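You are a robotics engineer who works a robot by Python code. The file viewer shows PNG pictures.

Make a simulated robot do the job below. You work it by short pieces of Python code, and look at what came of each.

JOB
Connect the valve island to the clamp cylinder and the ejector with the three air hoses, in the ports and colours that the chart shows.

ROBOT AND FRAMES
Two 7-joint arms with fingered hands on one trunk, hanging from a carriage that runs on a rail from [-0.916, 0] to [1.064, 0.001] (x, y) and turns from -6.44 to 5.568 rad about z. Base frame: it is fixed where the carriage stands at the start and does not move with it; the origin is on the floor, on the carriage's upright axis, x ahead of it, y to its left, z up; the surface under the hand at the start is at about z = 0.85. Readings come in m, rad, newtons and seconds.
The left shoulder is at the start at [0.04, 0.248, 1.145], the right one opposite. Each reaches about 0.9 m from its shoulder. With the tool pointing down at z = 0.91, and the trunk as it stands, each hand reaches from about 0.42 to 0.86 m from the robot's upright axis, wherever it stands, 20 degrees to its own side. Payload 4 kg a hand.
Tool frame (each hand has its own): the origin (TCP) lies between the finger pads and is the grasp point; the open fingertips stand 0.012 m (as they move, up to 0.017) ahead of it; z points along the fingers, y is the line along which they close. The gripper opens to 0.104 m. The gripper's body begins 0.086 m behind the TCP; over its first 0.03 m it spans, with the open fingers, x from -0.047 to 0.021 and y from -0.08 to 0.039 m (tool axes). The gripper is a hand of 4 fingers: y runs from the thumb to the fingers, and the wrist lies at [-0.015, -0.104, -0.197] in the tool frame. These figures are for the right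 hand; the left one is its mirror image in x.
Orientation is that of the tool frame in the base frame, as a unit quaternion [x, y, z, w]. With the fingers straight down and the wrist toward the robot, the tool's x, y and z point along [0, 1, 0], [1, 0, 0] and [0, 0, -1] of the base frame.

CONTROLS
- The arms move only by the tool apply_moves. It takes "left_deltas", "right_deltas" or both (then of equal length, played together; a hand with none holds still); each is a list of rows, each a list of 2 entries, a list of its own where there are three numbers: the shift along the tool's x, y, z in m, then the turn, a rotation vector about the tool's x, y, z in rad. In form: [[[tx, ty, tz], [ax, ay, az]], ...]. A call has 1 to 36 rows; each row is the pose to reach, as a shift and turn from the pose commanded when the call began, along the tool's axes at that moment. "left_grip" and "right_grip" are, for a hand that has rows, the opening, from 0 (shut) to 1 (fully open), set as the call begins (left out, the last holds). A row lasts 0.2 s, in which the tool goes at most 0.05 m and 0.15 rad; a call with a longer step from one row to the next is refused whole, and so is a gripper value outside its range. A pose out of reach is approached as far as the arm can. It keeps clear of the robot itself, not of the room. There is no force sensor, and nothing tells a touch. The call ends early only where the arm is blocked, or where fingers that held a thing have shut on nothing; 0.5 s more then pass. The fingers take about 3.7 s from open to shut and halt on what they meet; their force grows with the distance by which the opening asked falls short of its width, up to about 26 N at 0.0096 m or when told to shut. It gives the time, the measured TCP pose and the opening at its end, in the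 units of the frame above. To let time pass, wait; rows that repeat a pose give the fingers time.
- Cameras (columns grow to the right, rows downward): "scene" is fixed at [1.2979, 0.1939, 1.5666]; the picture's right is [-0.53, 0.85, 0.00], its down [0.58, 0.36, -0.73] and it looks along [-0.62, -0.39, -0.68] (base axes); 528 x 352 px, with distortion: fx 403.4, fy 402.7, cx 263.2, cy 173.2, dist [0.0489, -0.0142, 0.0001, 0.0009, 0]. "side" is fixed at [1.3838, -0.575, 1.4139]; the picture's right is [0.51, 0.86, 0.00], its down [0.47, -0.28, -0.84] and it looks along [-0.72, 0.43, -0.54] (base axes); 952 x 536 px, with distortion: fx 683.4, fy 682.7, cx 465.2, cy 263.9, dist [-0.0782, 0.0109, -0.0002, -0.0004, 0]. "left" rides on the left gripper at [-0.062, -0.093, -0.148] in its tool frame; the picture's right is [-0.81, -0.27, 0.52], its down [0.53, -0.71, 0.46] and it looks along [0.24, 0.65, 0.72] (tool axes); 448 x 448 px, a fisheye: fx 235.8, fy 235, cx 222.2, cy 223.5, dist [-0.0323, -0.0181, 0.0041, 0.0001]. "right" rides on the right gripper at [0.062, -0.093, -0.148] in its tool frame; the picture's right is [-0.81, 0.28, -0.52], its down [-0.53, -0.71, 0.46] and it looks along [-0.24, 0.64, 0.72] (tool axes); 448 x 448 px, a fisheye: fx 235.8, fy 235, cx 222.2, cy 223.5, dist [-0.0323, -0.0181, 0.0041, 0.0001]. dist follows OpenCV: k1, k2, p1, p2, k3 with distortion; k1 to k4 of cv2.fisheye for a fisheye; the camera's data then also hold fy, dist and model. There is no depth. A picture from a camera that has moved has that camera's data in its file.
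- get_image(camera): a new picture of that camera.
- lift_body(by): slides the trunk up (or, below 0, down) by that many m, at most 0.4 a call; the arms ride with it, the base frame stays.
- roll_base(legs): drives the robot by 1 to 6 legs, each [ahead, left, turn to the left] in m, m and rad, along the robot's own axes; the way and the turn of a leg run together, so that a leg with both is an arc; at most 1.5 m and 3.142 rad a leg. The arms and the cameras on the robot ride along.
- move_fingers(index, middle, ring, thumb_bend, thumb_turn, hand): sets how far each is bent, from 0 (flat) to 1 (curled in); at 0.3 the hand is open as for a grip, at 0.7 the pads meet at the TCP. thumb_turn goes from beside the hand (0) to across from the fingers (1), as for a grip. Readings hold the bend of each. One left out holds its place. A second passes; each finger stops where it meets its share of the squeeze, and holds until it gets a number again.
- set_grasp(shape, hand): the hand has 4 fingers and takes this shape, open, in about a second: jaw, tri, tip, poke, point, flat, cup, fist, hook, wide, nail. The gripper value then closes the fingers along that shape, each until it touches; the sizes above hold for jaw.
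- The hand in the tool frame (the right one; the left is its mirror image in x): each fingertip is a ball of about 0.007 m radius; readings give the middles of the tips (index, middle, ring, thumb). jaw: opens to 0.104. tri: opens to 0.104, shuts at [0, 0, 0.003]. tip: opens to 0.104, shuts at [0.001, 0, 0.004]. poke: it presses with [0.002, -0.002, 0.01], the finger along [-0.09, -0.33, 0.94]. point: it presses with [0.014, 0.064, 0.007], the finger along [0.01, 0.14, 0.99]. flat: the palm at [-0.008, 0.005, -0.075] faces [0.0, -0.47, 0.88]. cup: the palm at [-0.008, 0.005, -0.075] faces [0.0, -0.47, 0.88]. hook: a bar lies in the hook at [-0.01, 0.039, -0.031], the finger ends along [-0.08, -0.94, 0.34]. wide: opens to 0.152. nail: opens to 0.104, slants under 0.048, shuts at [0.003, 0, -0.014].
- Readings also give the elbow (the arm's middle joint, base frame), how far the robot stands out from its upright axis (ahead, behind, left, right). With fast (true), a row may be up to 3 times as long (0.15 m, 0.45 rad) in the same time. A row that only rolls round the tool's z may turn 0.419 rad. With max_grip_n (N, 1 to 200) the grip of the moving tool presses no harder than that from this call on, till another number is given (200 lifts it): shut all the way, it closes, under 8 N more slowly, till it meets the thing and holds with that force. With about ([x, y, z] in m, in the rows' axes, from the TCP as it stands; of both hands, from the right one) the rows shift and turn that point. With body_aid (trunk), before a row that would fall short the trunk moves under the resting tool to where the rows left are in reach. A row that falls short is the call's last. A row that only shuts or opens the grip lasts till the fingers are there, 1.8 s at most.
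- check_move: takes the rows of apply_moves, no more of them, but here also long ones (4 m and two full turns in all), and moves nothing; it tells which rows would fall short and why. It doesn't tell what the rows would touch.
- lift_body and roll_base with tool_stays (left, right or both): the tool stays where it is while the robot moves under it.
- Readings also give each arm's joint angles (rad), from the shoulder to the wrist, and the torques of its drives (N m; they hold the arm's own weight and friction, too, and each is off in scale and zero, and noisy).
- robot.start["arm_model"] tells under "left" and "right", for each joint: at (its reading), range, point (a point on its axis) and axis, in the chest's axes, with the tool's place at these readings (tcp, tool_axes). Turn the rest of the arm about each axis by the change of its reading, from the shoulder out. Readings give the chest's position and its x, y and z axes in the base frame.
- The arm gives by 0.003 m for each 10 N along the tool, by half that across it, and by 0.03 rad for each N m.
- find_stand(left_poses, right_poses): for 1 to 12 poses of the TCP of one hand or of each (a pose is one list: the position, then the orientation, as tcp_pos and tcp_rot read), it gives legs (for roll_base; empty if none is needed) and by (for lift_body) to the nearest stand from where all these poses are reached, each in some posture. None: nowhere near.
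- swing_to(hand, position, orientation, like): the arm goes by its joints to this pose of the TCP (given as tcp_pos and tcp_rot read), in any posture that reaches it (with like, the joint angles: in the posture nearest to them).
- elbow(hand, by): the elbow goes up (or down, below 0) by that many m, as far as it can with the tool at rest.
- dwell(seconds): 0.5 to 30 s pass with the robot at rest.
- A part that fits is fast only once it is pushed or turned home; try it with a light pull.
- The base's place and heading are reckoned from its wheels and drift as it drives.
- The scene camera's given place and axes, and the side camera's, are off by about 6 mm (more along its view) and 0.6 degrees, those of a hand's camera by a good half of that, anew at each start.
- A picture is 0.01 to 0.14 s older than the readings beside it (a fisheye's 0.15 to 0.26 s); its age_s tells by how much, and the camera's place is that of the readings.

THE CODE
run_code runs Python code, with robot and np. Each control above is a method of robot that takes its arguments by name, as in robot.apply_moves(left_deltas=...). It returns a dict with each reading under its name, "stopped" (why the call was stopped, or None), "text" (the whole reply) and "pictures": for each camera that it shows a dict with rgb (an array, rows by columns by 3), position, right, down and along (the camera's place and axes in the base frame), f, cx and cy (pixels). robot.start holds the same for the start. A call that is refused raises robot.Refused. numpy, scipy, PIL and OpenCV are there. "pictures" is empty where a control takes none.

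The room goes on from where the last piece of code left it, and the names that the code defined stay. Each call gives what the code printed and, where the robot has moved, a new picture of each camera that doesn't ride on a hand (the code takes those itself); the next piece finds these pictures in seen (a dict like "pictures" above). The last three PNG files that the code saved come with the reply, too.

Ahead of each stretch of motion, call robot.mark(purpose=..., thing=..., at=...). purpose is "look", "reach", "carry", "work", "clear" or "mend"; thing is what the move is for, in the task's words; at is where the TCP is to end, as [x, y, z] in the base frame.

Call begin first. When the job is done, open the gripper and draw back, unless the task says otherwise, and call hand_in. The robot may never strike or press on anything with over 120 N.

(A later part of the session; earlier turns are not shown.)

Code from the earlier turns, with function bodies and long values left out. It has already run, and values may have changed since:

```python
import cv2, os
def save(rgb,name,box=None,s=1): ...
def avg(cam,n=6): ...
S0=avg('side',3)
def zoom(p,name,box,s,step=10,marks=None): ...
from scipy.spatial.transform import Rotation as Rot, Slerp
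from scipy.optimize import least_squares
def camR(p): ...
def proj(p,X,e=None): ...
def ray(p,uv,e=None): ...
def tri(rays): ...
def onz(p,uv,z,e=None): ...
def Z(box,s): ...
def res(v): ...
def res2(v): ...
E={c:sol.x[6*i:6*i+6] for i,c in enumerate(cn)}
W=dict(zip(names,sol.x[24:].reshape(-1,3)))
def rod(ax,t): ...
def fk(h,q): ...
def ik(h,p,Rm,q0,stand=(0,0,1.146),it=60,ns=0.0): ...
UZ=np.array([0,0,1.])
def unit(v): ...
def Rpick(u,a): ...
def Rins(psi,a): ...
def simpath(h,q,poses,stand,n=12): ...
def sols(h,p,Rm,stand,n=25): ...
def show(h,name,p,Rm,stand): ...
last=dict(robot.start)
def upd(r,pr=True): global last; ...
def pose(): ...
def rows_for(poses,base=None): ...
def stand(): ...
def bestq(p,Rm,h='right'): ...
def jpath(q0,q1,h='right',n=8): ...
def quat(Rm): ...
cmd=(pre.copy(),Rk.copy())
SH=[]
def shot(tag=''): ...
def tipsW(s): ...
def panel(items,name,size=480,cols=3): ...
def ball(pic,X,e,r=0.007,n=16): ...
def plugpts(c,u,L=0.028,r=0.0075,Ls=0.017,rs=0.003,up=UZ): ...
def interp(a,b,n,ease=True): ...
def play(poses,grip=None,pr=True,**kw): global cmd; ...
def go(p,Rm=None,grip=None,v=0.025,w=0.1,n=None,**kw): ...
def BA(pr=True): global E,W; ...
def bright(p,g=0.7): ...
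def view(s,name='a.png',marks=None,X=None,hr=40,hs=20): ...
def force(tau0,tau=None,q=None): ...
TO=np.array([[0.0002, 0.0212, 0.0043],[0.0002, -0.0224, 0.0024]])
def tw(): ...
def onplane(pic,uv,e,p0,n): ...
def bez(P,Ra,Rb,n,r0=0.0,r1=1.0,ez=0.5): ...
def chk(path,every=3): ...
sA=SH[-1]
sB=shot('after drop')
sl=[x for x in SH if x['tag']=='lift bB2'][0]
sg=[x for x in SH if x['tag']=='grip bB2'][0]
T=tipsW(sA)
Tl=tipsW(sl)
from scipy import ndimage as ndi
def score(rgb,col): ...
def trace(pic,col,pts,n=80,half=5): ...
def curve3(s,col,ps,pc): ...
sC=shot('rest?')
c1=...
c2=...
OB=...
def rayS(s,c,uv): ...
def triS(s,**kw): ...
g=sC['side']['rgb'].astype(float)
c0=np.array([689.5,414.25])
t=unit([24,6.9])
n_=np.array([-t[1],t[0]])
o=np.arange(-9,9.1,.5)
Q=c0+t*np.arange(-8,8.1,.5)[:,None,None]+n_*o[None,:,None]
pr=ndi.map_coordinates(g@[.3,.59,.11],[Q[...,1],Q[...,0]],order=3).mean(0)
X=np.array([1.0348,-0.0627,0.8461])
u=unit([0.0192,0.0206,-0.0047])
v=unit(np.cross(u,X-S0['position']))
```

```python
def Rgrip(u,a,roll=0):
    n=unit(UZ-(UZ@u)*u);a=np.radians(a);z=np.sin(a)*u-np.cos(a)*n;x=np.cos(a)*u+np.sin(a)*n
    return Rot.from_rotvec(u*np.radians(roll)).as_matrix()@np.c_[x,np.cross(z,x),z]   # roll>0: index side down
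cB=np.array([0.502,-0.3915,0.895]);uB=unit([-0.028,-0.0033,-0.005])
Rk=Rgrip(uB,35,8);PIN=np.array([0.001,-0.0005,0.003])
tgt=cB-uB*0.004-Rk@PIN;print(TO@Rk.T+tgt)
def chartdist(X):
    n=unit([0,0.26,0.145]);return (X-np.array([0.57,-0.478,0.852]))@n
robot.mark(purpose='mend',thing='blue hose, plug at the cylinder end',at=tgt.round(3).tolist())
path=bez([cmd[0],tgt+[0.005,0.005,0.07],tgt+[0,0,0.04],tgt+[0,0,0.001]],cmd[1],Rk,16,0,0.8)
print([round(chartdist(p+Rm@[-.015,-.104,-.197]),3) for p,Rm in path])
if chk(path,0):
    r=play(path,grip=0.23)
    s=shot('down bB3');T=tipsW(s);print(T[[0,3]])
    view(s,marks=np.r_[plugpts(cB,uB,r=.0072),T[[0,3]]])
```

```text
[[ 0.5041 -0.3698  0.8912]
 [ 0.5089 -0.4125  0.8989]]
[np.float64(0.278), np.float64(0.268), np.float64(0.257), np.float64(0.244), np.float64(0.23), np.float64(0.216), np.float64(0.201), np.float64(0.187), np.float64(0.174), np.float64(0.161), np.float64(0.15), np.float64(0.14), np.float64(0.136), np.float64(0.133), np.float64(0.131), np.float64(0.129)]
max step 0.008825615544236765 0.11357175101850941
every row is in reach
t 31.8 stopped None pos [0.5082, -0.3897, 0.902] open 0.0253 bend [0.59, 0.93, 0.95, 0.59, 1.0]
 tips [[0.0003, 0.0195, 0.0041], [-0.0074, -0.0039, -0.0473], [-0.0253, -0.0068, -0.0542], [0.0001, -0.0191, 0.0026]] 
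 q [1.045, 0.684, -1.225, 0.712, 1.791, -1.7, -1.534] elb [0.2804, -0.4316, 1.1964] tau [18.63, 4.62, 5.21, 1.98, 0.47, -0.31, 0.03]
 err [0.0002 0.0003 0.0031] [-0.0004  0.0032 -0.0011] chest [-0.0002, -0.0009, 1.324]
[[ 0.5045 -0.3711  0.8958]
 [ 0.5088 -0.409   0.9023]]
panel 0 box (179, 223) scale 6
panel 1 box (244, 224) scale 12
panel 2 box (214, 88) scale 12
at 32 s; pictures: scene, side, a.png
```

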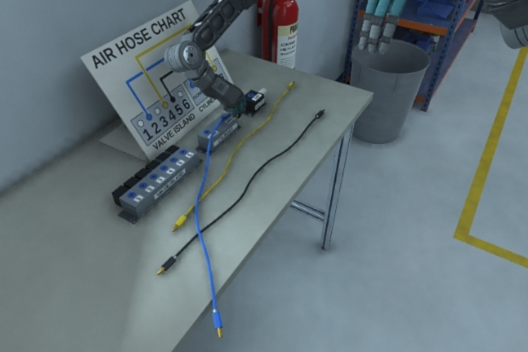

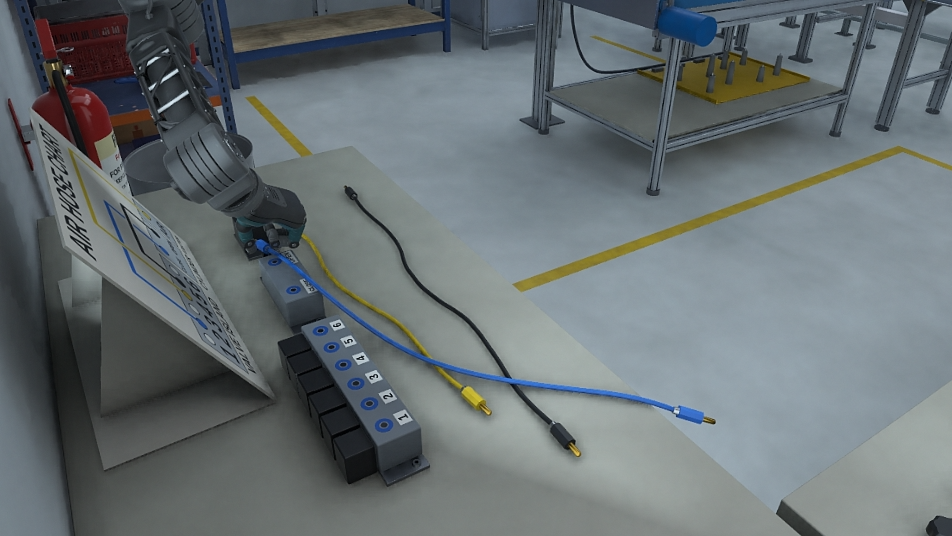

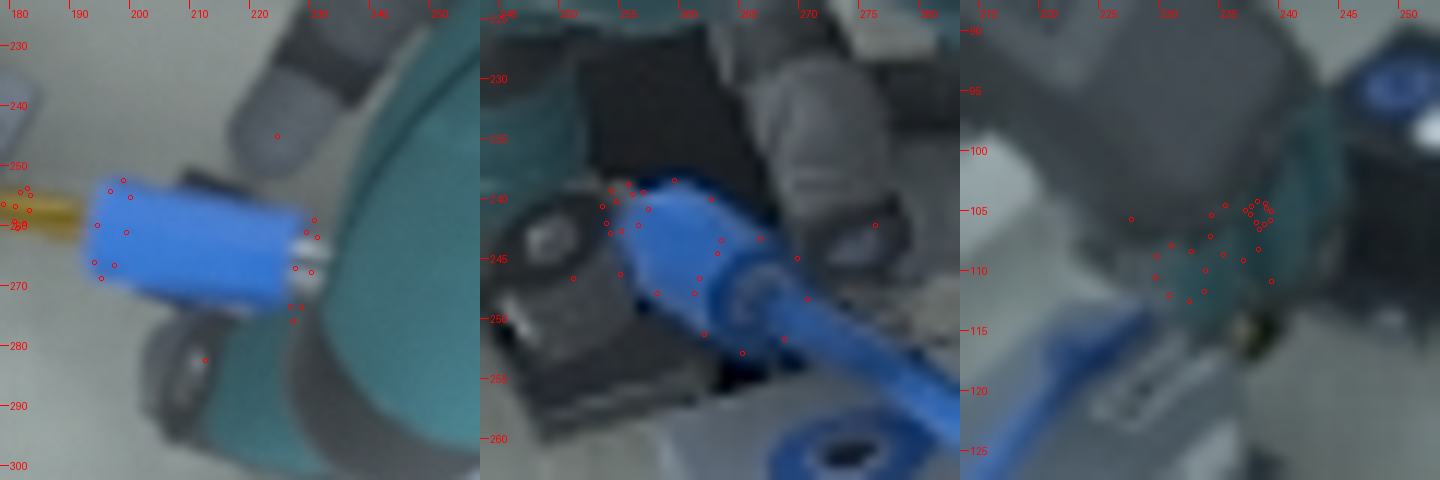

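```python
CT=np.array([0.062,-0.093,-0.148])
def toolcam(s):
    p,Rm=s['pose'];d=dict(s['right']);d['position']=Rm.T@(np.array(d['position'])-p)
    for k in('right','down','along'): d[k]=Rm.T@np.array(d[k])
    return d
print(np.array([toolcam(x)['position'] for x in SH]))
TC=toolcam(s)
for k in ('position','right','down','along'): TC[k]=np.mean([toolcam(x)[k] for x in SH],0)
def tcam(s): d=dict(TC);d['rgb']=s['right']['rgb'];return d
for nm_,(p,Rm) in (('read',s['pose']),('cmd',(cmd[0]+[.001,-.001,.0016],cmd[1]))):
    o,d=ray(s['side'],(266,248.5),E['side']);X,e=tri([ray(TC,(226.5,266.2),E['right']),(Rm.T@(o-p),Rm.T@d)]);print(nm_,'rear',X,e)
    o,d=ray(s['side'],(261.3,245.3),E['side']);X,e=tri([ray(TC,(210.3,263.2),E['right']),(Rm.T@(o-p),Rm.T@d)]);print(nm_,'mid',X,e,'off',(X-PIN)@[-.574,0,.819],'ax',(X-PIN)@[.819,0,.574])
FREE=[([0.115,2.145,0.054,2.046,1.836,-0.89,0.555],[8.42,10.75,6.98,-4.38,-0.26,0.64,-0.01]),([0.115,2.145,0.054,2.046,1.836,-0.89,0.555],[7.83,10.71,6.94,-4.44,-0.2,0.59,0.05]),
([-0.188,2.058,-0.089,2.162,1.243,-0.588,0.97],[10.07,11.59,6.63,-2.04,-0.2,0.32,-0.01]),([0.881,0.85,-1.262,1.717,1.922,-1.3,-0.768],[14.59,3.6,6.77,2.94,0.63,-0.03,-0.07]),
([0.803,0.77,-1.283,1.555,1.876,-1.264,-0.892],[14.17,3.33,6.88,3.59,0.72,0.01,-0.02]),([0.834,0.799,-1.286,1.609,1.894,-1.271,-0.853],[14.26,2.79,7.04,3.16,0.82,-0.08,0.03]),
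([0.941,1.208,-1.211,1.93,0.846,-0.93,-0.18],[12.89,5.91,8.1,2.33,-0.32,0.42,-0.01]),([0.852,0.826,-1.262,1.658,1.927,-1.307,-0.855],[13.93,3.83,7.6,3.18,0.9,-0.03,-0.06])]
def greg(q):
    x,R_,pts,axs=fk('right',q);cols=[]
    pl=[(pts[2],2),(pts[3],3),(pts[4],4),(pts[5],4)]+[(x+R_@o,7) for o in ([-.015,-.07,-.15],[.085,-.07,-.15],[-.015,.03,-.15],[-.015,-.07,-.05])]
    for c,k in pl: cols.append([(np.cross(axs[j],c-pts[j])[2]*9.81 if j<k else 0) for j in range(7)])
    return np.c_[np.array(cols).T,np.eye(7)]
WT=1/np.array([.7,.7,.3,.3,.08,.06,.06])
def gfit():
    global GP
    Am=np.concatenate([greg(np.array(q))*WT[:,None] for q,t in FREE]);b=np.concatenate([np.array(t)*WT for q,t in FREE])
    reg=np.diag(np.r_[[.1]*8,WT*.5]);GP=np.linalg.lstsq(np.r_[Am,reg],np.r_[b,np.zeros(15)],rcond=None)[0];print('grav rms',np.sqrt(np.mean((Am@GP-b)**2)))
gfit()
def Fext():
    q=np.array(last['right_joint angles']);return force(greg(q)@GP)[0].round(1)
def free(): FREE.append((last['right_joint angles'],last['right_joint torques']))
print(Fext())
```

```text
[[ 0.0603 -0.0925 -0.1481]
 [ 0.0618 -0.0921 -0.1465]
 [ 0.0618 -0.0936 -0.1486]
 [ 0.0628 -0.0939 -0.1498]
 [ 0.0624 -0.0923 -0.1475]
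 [ 0.0611 -0.0934 -0.1472]
 [ 0.0616 -0.0927 -0.1484]
 [ 0.0596 -0.0921 -0.1503]
 [ 0.0598 -0.0922 -0.1504]
 [ 0.0598 -0.0922 -0.1504]
 [ 0.0625 -0.0945 -0.1481]]
read rear [-0.008   0.0009  0.002 ] [0.001 0.001]
read mid [ 0.004  -0.0007  0.0085] [0.0012 0.0012] off 0.0027579827199542043 ax 0.005564942747822025
cmd rear [-0.0073  0.001   0.0005] [0.0001 0.0001]
cmd mid [ 0.0046 -0.0007  0.0068] [0.0003 0.0003] off 0.001072719380822964 ax 0.005091946209701264
grav rms 0.7124875496374028
[-0.3 -0.1  0.7]
at 32 s; pictures: none, as the robot has not moved
```

```python
r=go(cmd[0]+cmd[1]@(np.array([-.574,0,.819])*0.0023+np.array([.819,0,.574])*0.001),n=2);print(Fext())
r=play([cmd],grip=0.0,max_grip_n=10);print(Fext())
s=shot('grip bB3');view(s)
```

```text
t 32.7 stopped None pos [0.5079, -0.3908, 0.8981] open 0.0253 bend [0.59, 0.93, 0.95, 0.59, 1.0]
 tips [[0.0003, 0.0195, 0.0041], [-0.0074, -0.0039, -0.0473], [-0.0253, -0.0068, -0.0542], [0.0001, -0.0191, 0.0026]] 
 q [1.042, 0.682, -1.223, 0.707, 1.789, -1.696, -1.539] elb [0.2783, -0.4335, 1.1929] tau [17.9, 4.88, 4.83, 1.92, 0.5, -0.33, -0.01]
 err [ 0.0004 -0.0004  0.0016] [-0.0004  0.0032 -0.0011] chest [-0.0003, -0.001, 1.324]
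[ 0.3 -0.6  1.7]
t 34.2 stopped None pos [0.5081, -0.3907, 0.8986] open 0.0108 bend [0.67, 0.96, 0.99, 0.65, 1.0]
 tips [[0.0019, 0.0102, 0.0041], [-0.0078, -0.0036, -0.0514], [-0.0251, -0.0079, -0.0605], [0.0011, -0.0144, 0.0017]] 
 q [1.042, 0.682, -1.223, 0.707, 1.789, -1.696, -1.539] elb [0.2783, -0.4335, 1.1929] tau [17.38, 5.08, 4.75, 1.44, 0.23, -0.22, 0.02]
 err [ 0.0006 -0.0003  0.0021] [-0.0008  0.0031 -0.003 ] chest [-0.0001, -0.0009, 1.324]
[0.1 0.5 2.4]
panel 0 box (176, 224) scale 6
panel 1 box (242, 226) scale 12
panel 2 box (213, 88) scale 12
at 34 s; pictures: scene, side, a.png
```

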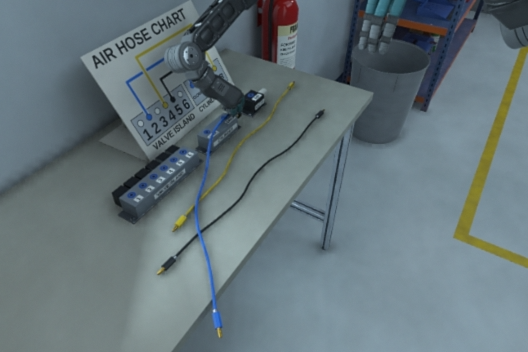

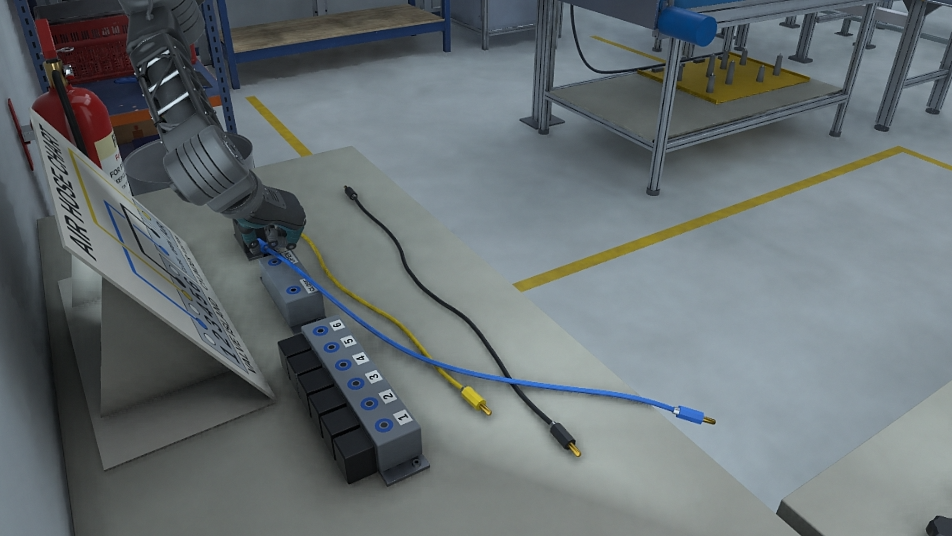

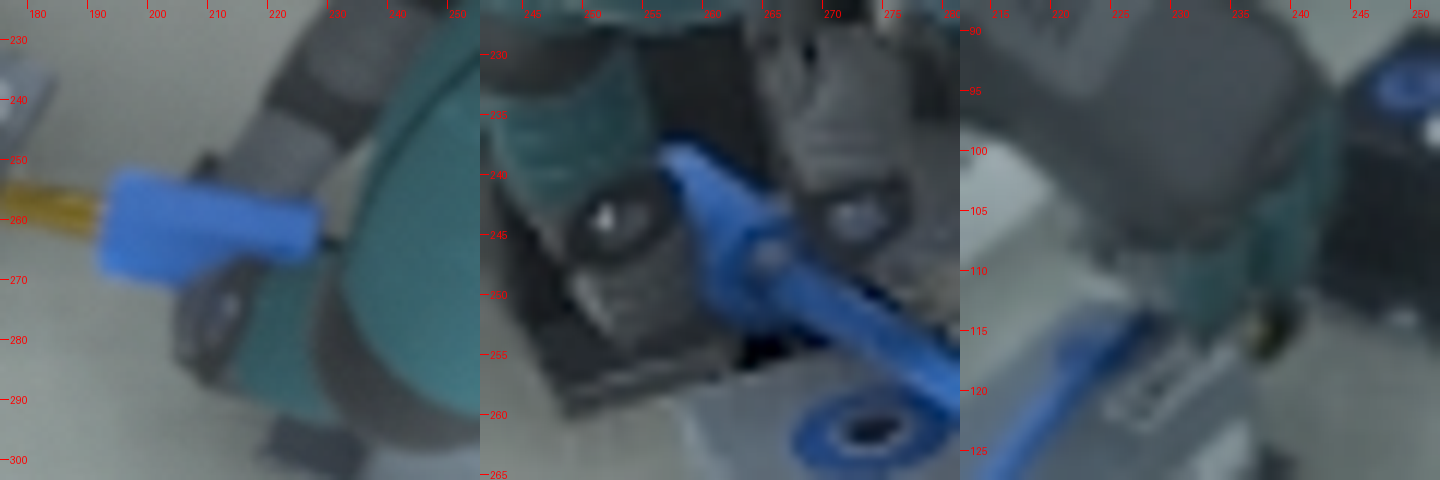

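```python
robot.mark(purpose='carry',thing='blue hose plug to the cylinder port CLOSE',at=(W['close']+[0,0,0.02]).round(3).tolist())
def udir(head,pitch):
    h=np.radians(head);t=np.radians(pitch);return np.array([np.cos(h)*np.cos(t),np.sin(h)*np.cos(t),-np.sin(t)])
R1_=Rgrip(udir(188,52),35,8)
path=bez([cmd[0],cmd[0]+[0,0,0.04],[0.55,-0.385,0.96]],cmd[1],R1_,12,0.12,1)
if chk(path,0):
    r=play(path);free()
    s=shot('carry bB3');view(s)
def cmp(shots,name='b.png'):
    panel([(bright(x['right'],0.8),(203,262),40) for x in shots],name)
cmp(SH[-2:])
```

```text
max step 0.008284321958056352 0.08852722071627986
every row is in reach
t 37.0 stopped None pos [0.5503, -0.3866, 0.964] open 0.0099 bend [0.67, 1.0, 1.0, 0.65, 1.0]
 tips [[0.0019, 0.0102, 0.0041], [-0.0087, -0.0024, -0.0588], [-0.0247, -0.0037, -0.0651], [0.0002, -0.0124, 0.0019]] 
 q [0.846, 1.152, -1.045, 1.461, 1.881, -1.061, -1.656] elb [0.1667, -0.5326, 1.2318] tau [13.26, 8.43, 8.24, 2.03, 0.64, 0.33, -0.05]
 err [ 0.0003 -0.0016  0.004 ] [0.0023 0.0014 0.0004] chest [0.0002, 0.0006, 1.3242]
panel 0 box (178, 226) scale 6
panel 1 box (248, 200) scale 12
panel 2 box (204, 77) scale 12
panel 0 box (163, 222) scale 6
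panel 1 box (163, 222) scale 6
at 37 s; pictures: scene, side, a.png, b.png
```

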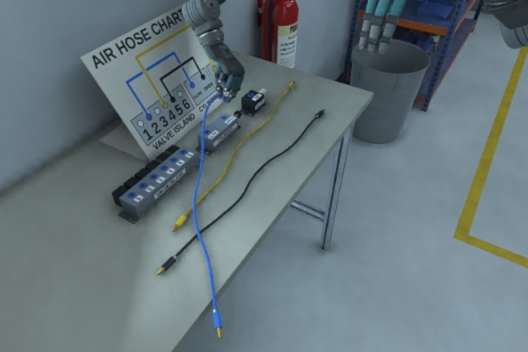

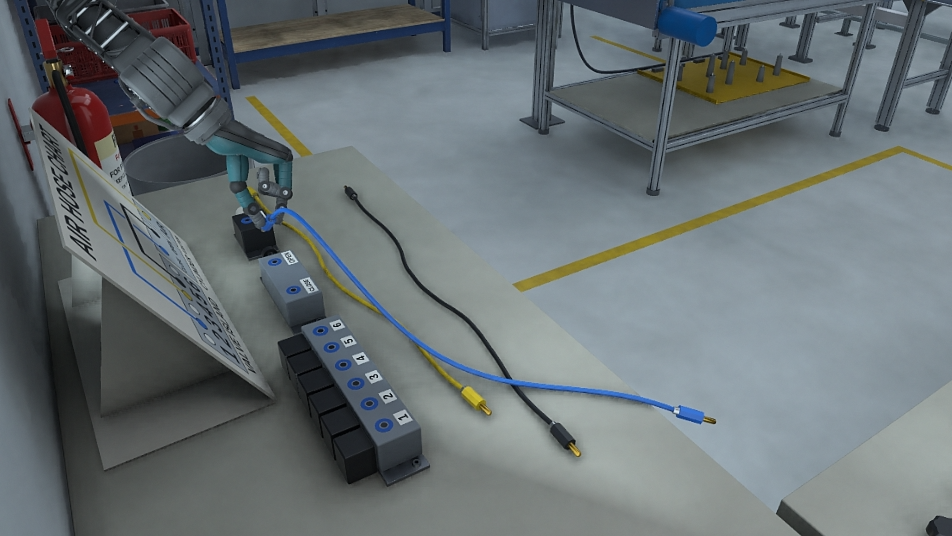

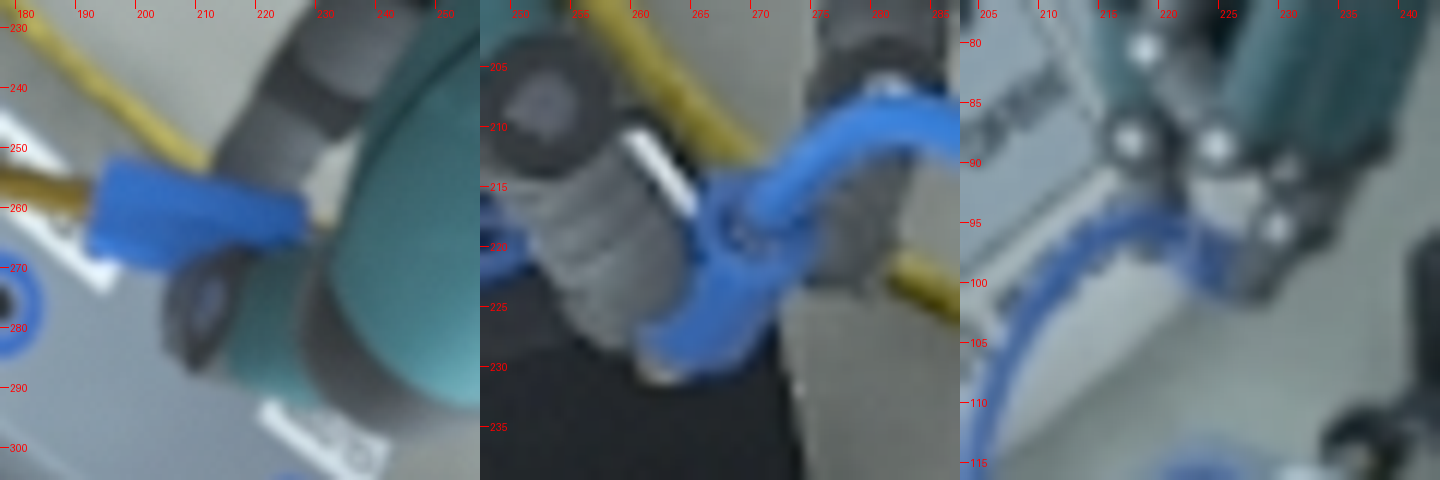

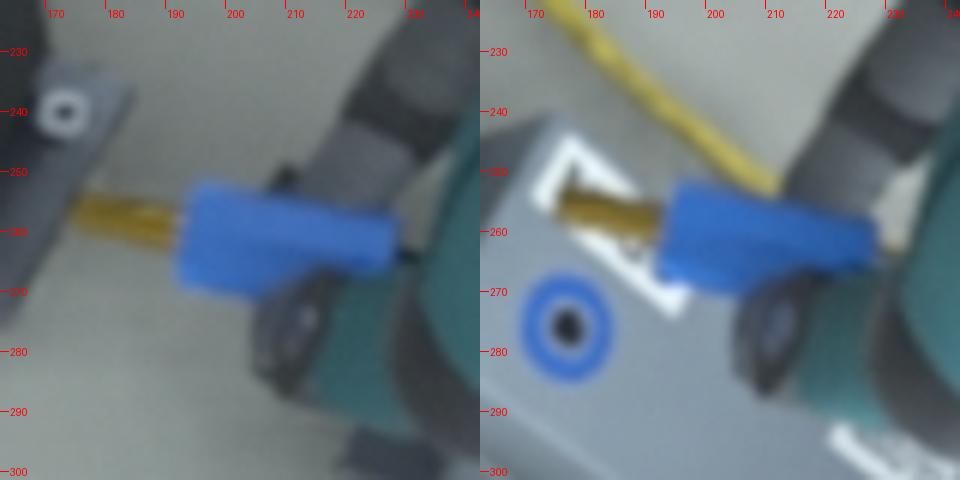

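```python
def onY(uv,y=-0.001): return onplane(TC,uv,E['right'],np.array([0,y,0]),np.array([0,1.,0]))
t_=onY((178.3,255.6));f_=onY((193.6,258.8));r_=onY((227,266.5));print(t_,f_,r_,np.linalg.norm(t_-f_),np.linalg.norm(f_-r_))
uT=unit(t_-r_);print(uT,np.degrees(np.arctan2(uT[2],uT[0])))
def Rfor(uT,psi,tilt=(0,0)):
    # tool orientation that puts the tool-frame stem direction uT straight down, hand heading psi
    d=unit([tilt[0],tilt[1],-1]);psi=np.radians(psi);w=np.array([np.cos(psi),-np.sin(psi),0]);w=unit(w-(w@d)*d)
    n=unit(np.array([0,0,1.])-uT[2]*uT)
    return np.c_[d,w,np.cross(d,w)]@np.c_[uT,n,np.cross(uT,n)].T
uT=unit([np.cos(np.radians(34)),0,np.sin(np.radians(34))]);tipT=t_+0.003*uT
R2=Rfor(uT,35);tgt=W['close']+[0,0,0.012]-R2@tipT-np.array([0.0005,-0.001,0.002])
path=bez([cmd[0],tgt+[-0.03,0,0.035],tgt+[0,0,0.02],tgt],cmd[1],R2,16,0,0.85)
if chk(path,4):
    r=play(path);free()
    s=shot('hover bB3');view(s,X=W['close']+[0,0,0.022],hs=24,hr=48)
cmp(SH[-2:])
```

```text
[ 0.0286 -0.001   0.0219] [ 0.0174 -0.001   0.0133] [-0.0064 -0.001  -0.0027] 0.014143547401913708 0.028620518024398647
[0.8179 0.     0.5753] 35.12328016903693
max step 0.008910149442652003 0.08528593039294127
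[ 0.579 -0.386  0.969] cam [ 0.449 -0.452  1.083] wr [ 0.495 -0.46   1.162]
[ 0.612 -0.387  0.969] cam [ 0.448 -0.418  1.049] wr [ 0.472 -0.43   1.137]
[ 0.631 -0.387  0.957] cam [ 0.449 -0.379  0.996] wr [ 0.449 -0.39   1.087]
[ 0.634 -0.387  0.946] cam [ 0.452 -0.373  0.978] wr [ 0.447 -0.383  1.069]
every row is in reach
t 40.8 stopped None pos [0.6341, -0.3863, 0.9497] open 0.0098 bend [0.67, 1.0, 1.0, 0.65, 1.0]
 tips [[0.0019, 0.0102, 0.0041], [-0.0087, -0.0024, -0.0588], [-0.0247, -0.0037, -0.0651], [0.0002, -0.0124, 0.0019]] 
 q [0.379, 1.019, -0.737, 1.681, 0.164, -0.414, -0.216] elb [0.1314, -0.5141, 1.158] tau [12.38, 9.2, 7.85, 3.71, -0.31, 0.68, -0.01]
 err [0.0001 0.0007 0.0035] [-0.0019 -0.0028 -0.0018] chest [-0.0004, -0.0022, 1.3237]
panel 0 box (138, 212) scale 5
panel 1 box (267, 252) scale 10
panel 2 box (182, 101) scale 10
panel 0 box (163, 222) scale 6
panel 1 box (163, 222) scale 6
at 41 s; pictures: scene, side, a.png, b.png
```

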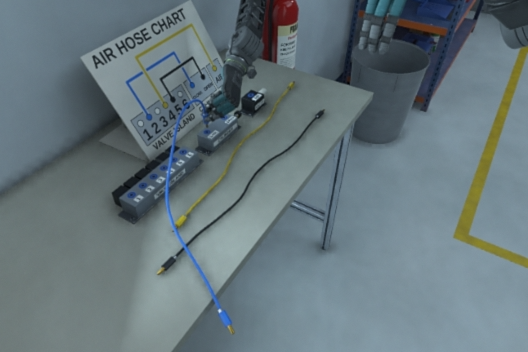

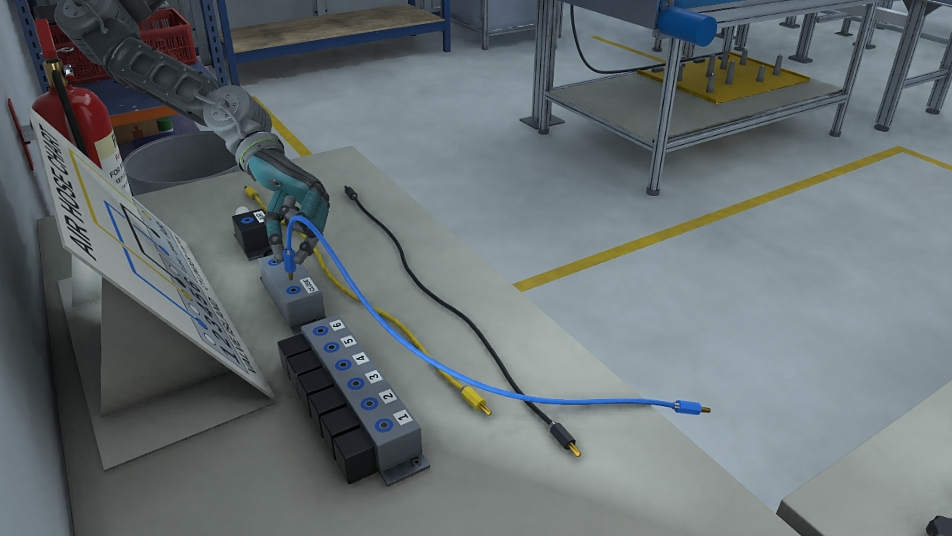

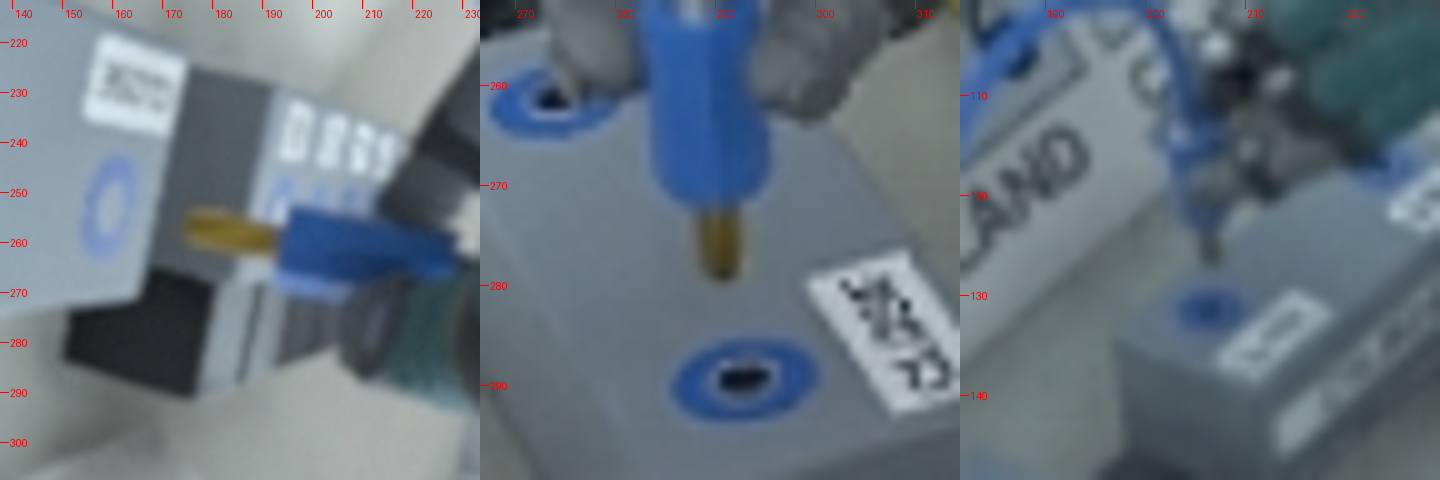

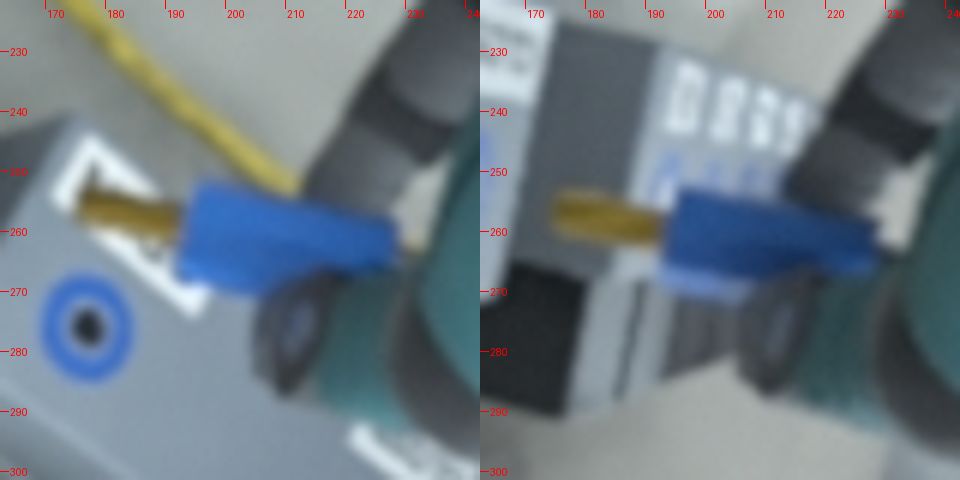

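```python
def portview(s,po,name='a.png',marks=None,h=0.025):
    X=W[po]+[0,0,h];it=[]
    M=W[po]+np.outer([0,.01,.02,.03,.04,.05,.06],UZ) if marks is None else marks
    for c,hh in (('right',45),('side',24),('scene',15)):
        m=proj(s[c],X,E[c])[0];it.append((bright(s[c],0.8),m,hh,proj(s[c],M,E[c])+s.get('sh',{}).get(c,0)))
    panel(it,name,size=720,cols=2)
    s['bx']={c:(int(round(i[1][0]))-i[2],int(round(i[1][1]))-i[2],720//(2*i[2]),(k%2)*720,(k//2)*720) for k,(c,i) in enumerate(zip(('right','side','scene'),it))}
def px(s,c,x,y):
    b=s['bx'][c];return np.array([b[0]+(x-b[3])/b[2]-.5,b[1]+(y-b[4])/b[2]-.5])
portview(s,'close')
```

```text
panel 0 box (144, 215) scale 8
panel 1 box (266, 250) scale 15
panel 2 box (191, 109) scale 24
at 41 s; pictures: a.png
```

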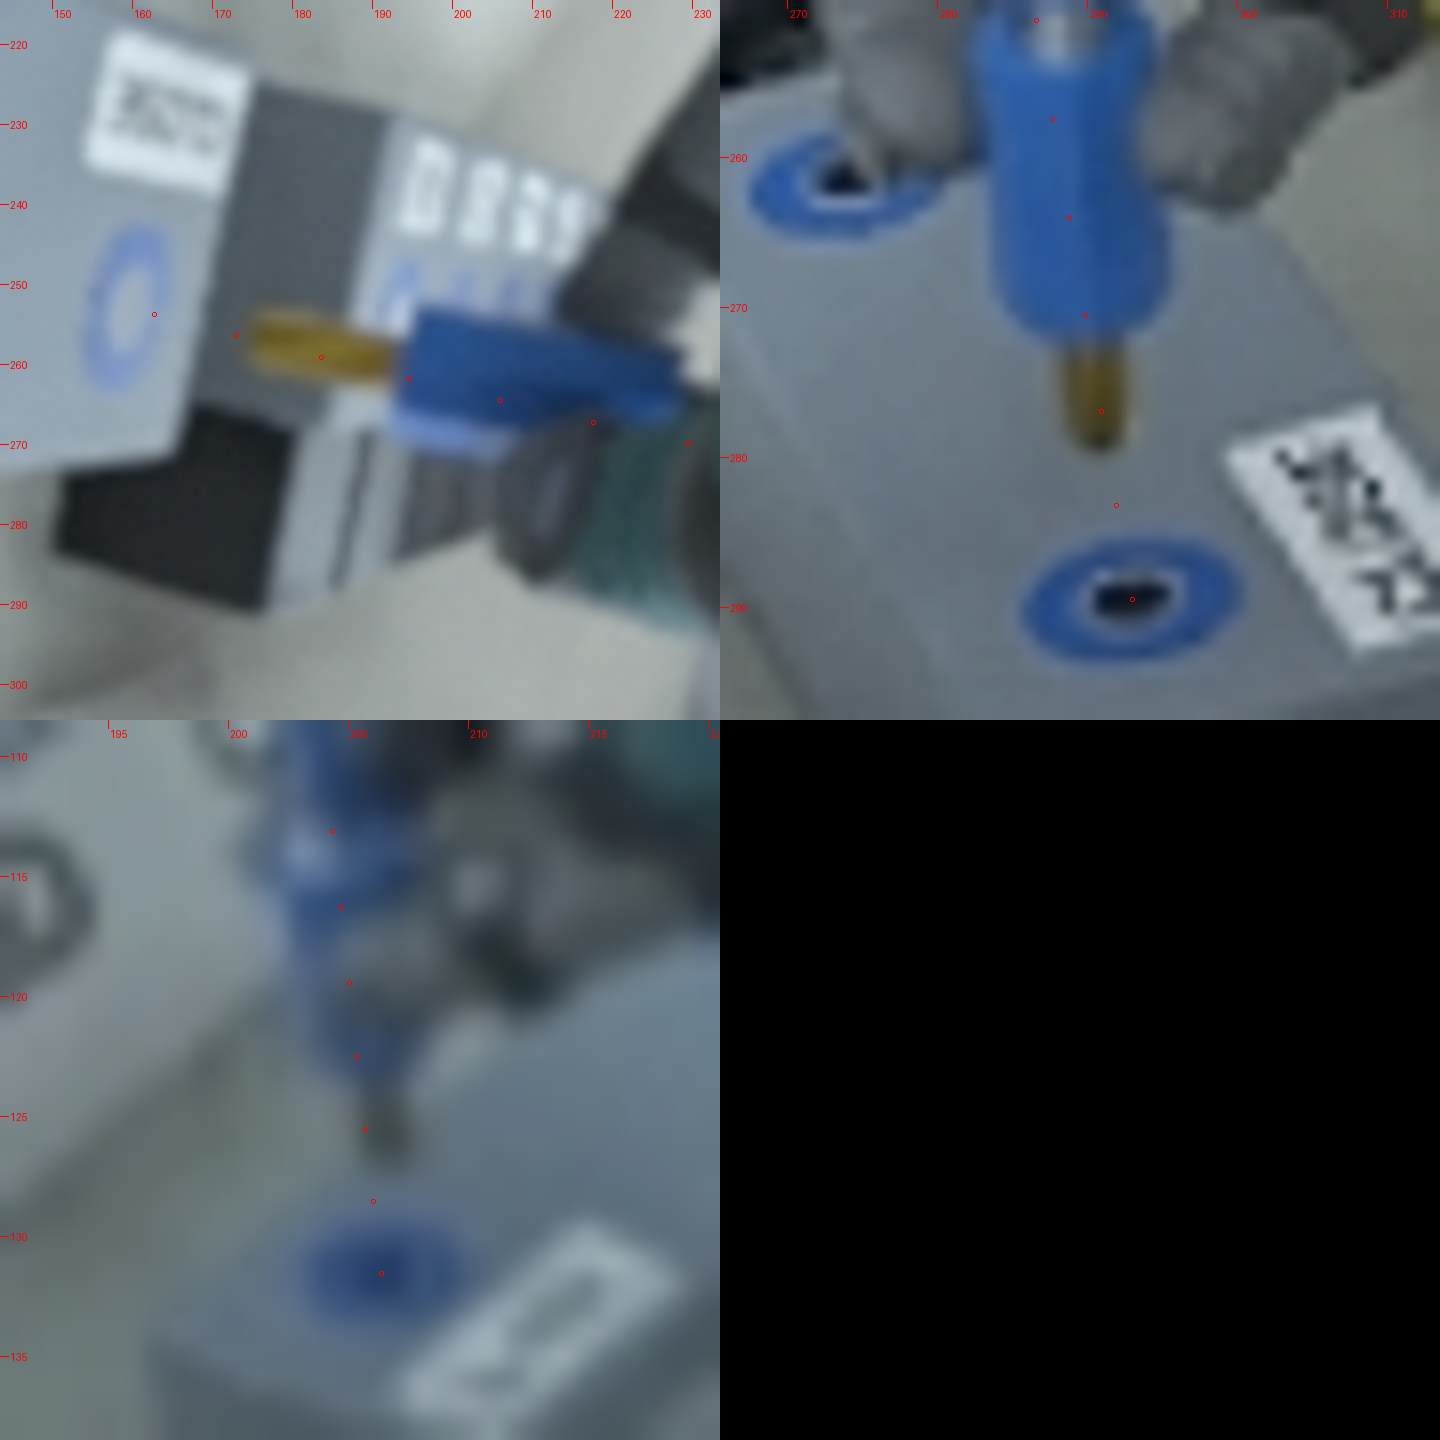

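```python
LT,LS=0.0138,0.028
def fitplug(s,po,pts,pr=True):
    sgc=dict(right=.4,side=.25,scene=.3,left=.4);s['sh']={}
    for c,d in pts.items():
        s['sh'][c]=(px(s,c,*d['port'])-proj(s[c],W[po],E[c])[0]) if 'port' in d else d.get('sh',np.zeros(2))
    def f(v):
        u=unit([v[3],v[4],-1]);t=W[po]+v[:3];r=[]
        for c,d in pts.items():
            for k,l in (('tip',0),('front',LT),('rear',LT+LS)):
                if k in d:
                    m=proj(s[c],np.array([t-u*l,t-u*(l+.001)]),E[c]);a=unit(m[1]-m[0]);e=m[0]+s['sh'][c]-px(s,c,*d[k])
                    r+=[(e@a)/sgc[c]/(1.5 if k!='rear' else 2.5),(e[0]*a[1]-e[1]*a[0])/sgc[c]]
        return np.r_[r,v[3:]/0.2]
    so=least_squares(f,np.array([0,0,.015,0,0]),x_scale=[.001]*3+[.02]*2);v=so.x;sd=np.sqrt(np.diag(np.linalg.inv(so.jac.T@so.jac)))
    if pr: print('tip ball offset mm',(v[:3]*1e3).round(2),'+-',(sd[:3]*1e3).round(2),'lean deg',np.degrees(v[3:]).round(1),'+-',np.degrees(sd[3:]).round(1),'res',so.fun.round(1))
    return v[:3],unit([v[3],v[4],-1])
off,uw=fitplug(s,'close',dict(right=dict(port=(128,306),tip=(275,340),front=(404,371),rear=(675,420)),side=dict(port=(1132,599),tip=(1098,427),front=(1084,297),rear=(1064,35)),scene=dict(port=(382,1273),tip=(385,1148),front=(364,1065),rear=(335,860))))
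print(cmd[1].T@uw)
```

```text
tip ball offset mm [-1.22  0.09 18.  ] +- [0.49 0.2  0.25] lean deg [-5.2 -2. ] +- [1.3 0.5] res [-0.1 -1.2 -1.   0.3 -1.3 -0.2  0.8 -0.7  0.1 -1.2  0.3  0.   1.   1.2  1.8  0.1  0.6  0.5 -0.5 -0.2]
[ 0.856  -0.08    0.5108]
at 41 s; pictures: none, as the robot has not moved
```

```python
def align(off,uw,h,gain=0.85):
    global uT,tipT
    uT=cmd[1].T@uw;tipT=PIN+uT*LP
    ax=np.cross(uw,-UZ);Rn=Rot.from_rotvec(ax*gain).as_matrix()@cmd[1]
    tip=cmd[0]+cmd[1]@tipT-off+[0,0,h]
    return tip-Rn@tipT,Rn
LP=np.linalg.norm(t_-PIN);print(LP)
pn,Rn=align(off,uw,0.005)
r=go(pn,Rn,n=5);print(Fext());free()
s=shot('mouth bB3');portview(s,'close',h=0.018)
```

```text
0.03341943500475698
t 42.7 stopped None pos [0.6321, -0.3883, 0.9356] open 0.0093 bend [0.67, 1.0, 1.0, 0.65, 1.0]
 tips [[0.0019, 0.0102, 0.0041], [-0.0087, -0.0024, -0.0588], [-0.0247, -0.0037, -0.0651], [0.0002, -0.0124, 0.0019]] 
 q [0.248, 0.946, -0.604, 1.644, -0.01, -0.321, -0.145] elb [0.1145, -0.5, 1.1325] tau [11.68, 9.42, 7.27, 4.82, -0.24, 0.53, 0.06]
 err [-0.0004 -0.0002  0.0023] [-0.0057  0.002  -0.0029] chest [-0.0004, -0.0021, 1.3237]
[ 1.7 -0.1 -1. ]
panel 0 box (153, 214) scale 8
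panel 1 box (267, 254) scale 15
panel 2 box (191, 111) scale 24
at 43 s; pictures: scene, side, a.png
```

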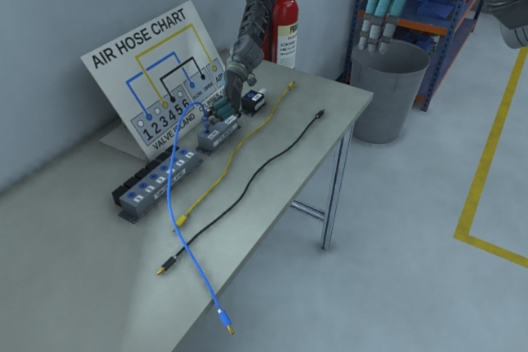

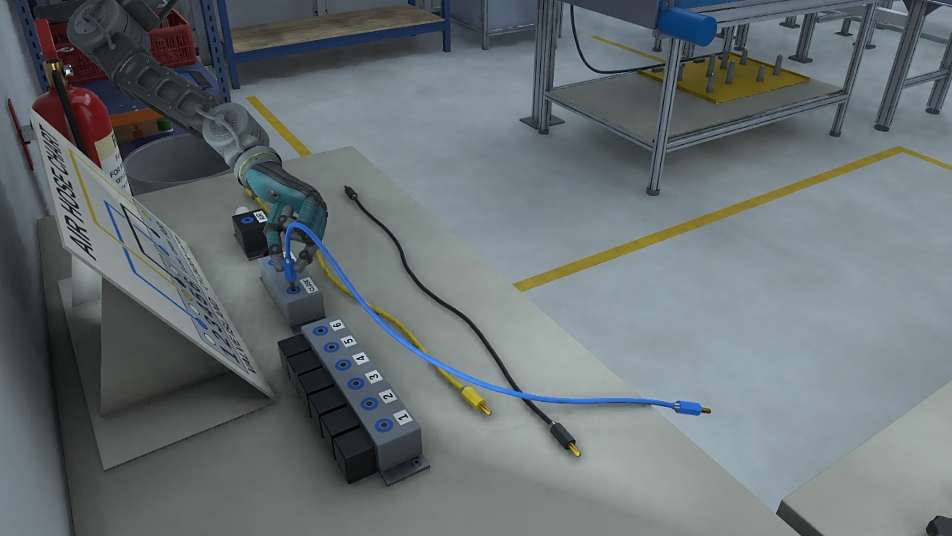

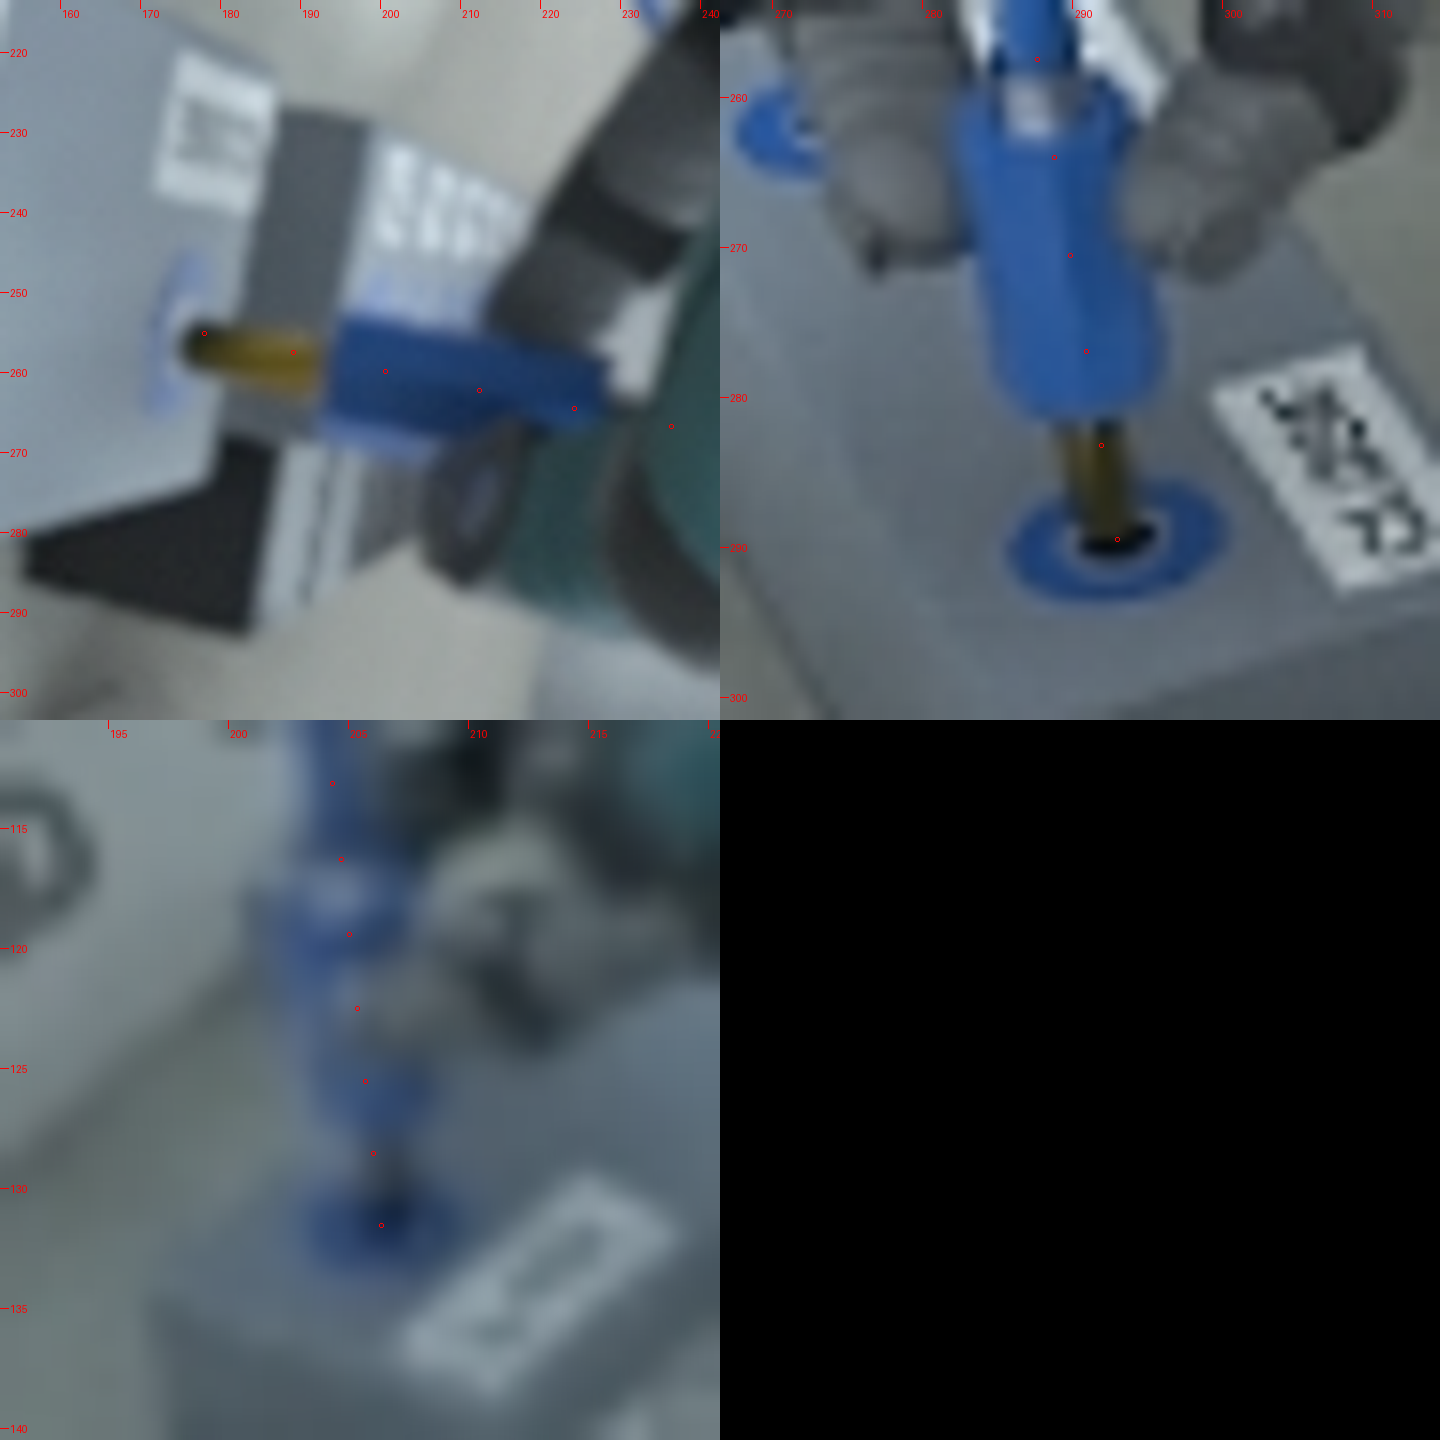

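```python
off,uw=fitplug(s,'close',dict(right=dict(port=(177,334),tip=(207,347),front=(334,378),rear=(603,425)),side=dict(port=(1117,539),tip=(1106,505),front=(1079,370),rear=(1044,122)),scene=dict(port=(382,1225),tip=(385,1190),front=(371,1102),rear=(332,915))))
robot.mark(purpose='work',thing='push the blue plug into CLOSE',at=(W['close']+[0,0,0.02]).round(3).tolist())
tauI=last['right_joint torques']
pI=cmd[0]-off
r=play([(pI+[0,0,z],cmd[1]) for z in (0.004,0.002,-0.001,-0.004)]);print(force(tauI)[0])
s=shot('in bB3');view(s,X=W['close']+[0,0,0.015],hs=20,hr=40)
```

```text
tip ball offset mm [-1.09 -0.56  3.74] +- [0.52 0.2  0.26] lean deg [-3.9  0.3] +- [1.4 0.5] res [-0.1  0.1 -0.2  1.4 -0.4 -0.4  1.   1.1 -1.1 -0.6  0.6  0.1 -0.1  0.6  0.5  0.8  0.9 -0.1 -0.3  0. ]
t 44.0 stopped None pos [0.6345, -0.3871, 0.9289] open 0.0093 bend [0.66, 1.0, 1.0, 0.65, 1.0]
 tips [[0.0019, 0.0102, 0.0041], [-0.0087, -0.0024, -0.0588], [-0.0247, -0.0037, -0.0651], [-0.001, -0.013, 0.0016]] 
 q [0.244, 0.925, -0.602, 1.623, -0.026, -0.309, -0.148] elb [0.1146, -0.4986, 1.1271] tau [9.03, 8.57, 6.19, 3.64, -0.06, 0.36, 0.17]
 err [0.0009 0.0005 0.0033] [-0.0037 -0.0033 -0.0011] chest [-0.0001, -0.0023, 1.3238]
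[-2.4591 -0.1952  3.8965]
panel 0 box (161, 223) scale 6
panel 1 box (271, 260) scale 12
panel 2 box (186, 107) scale 12
at 44 s; pictures: scene, side, a.png
```

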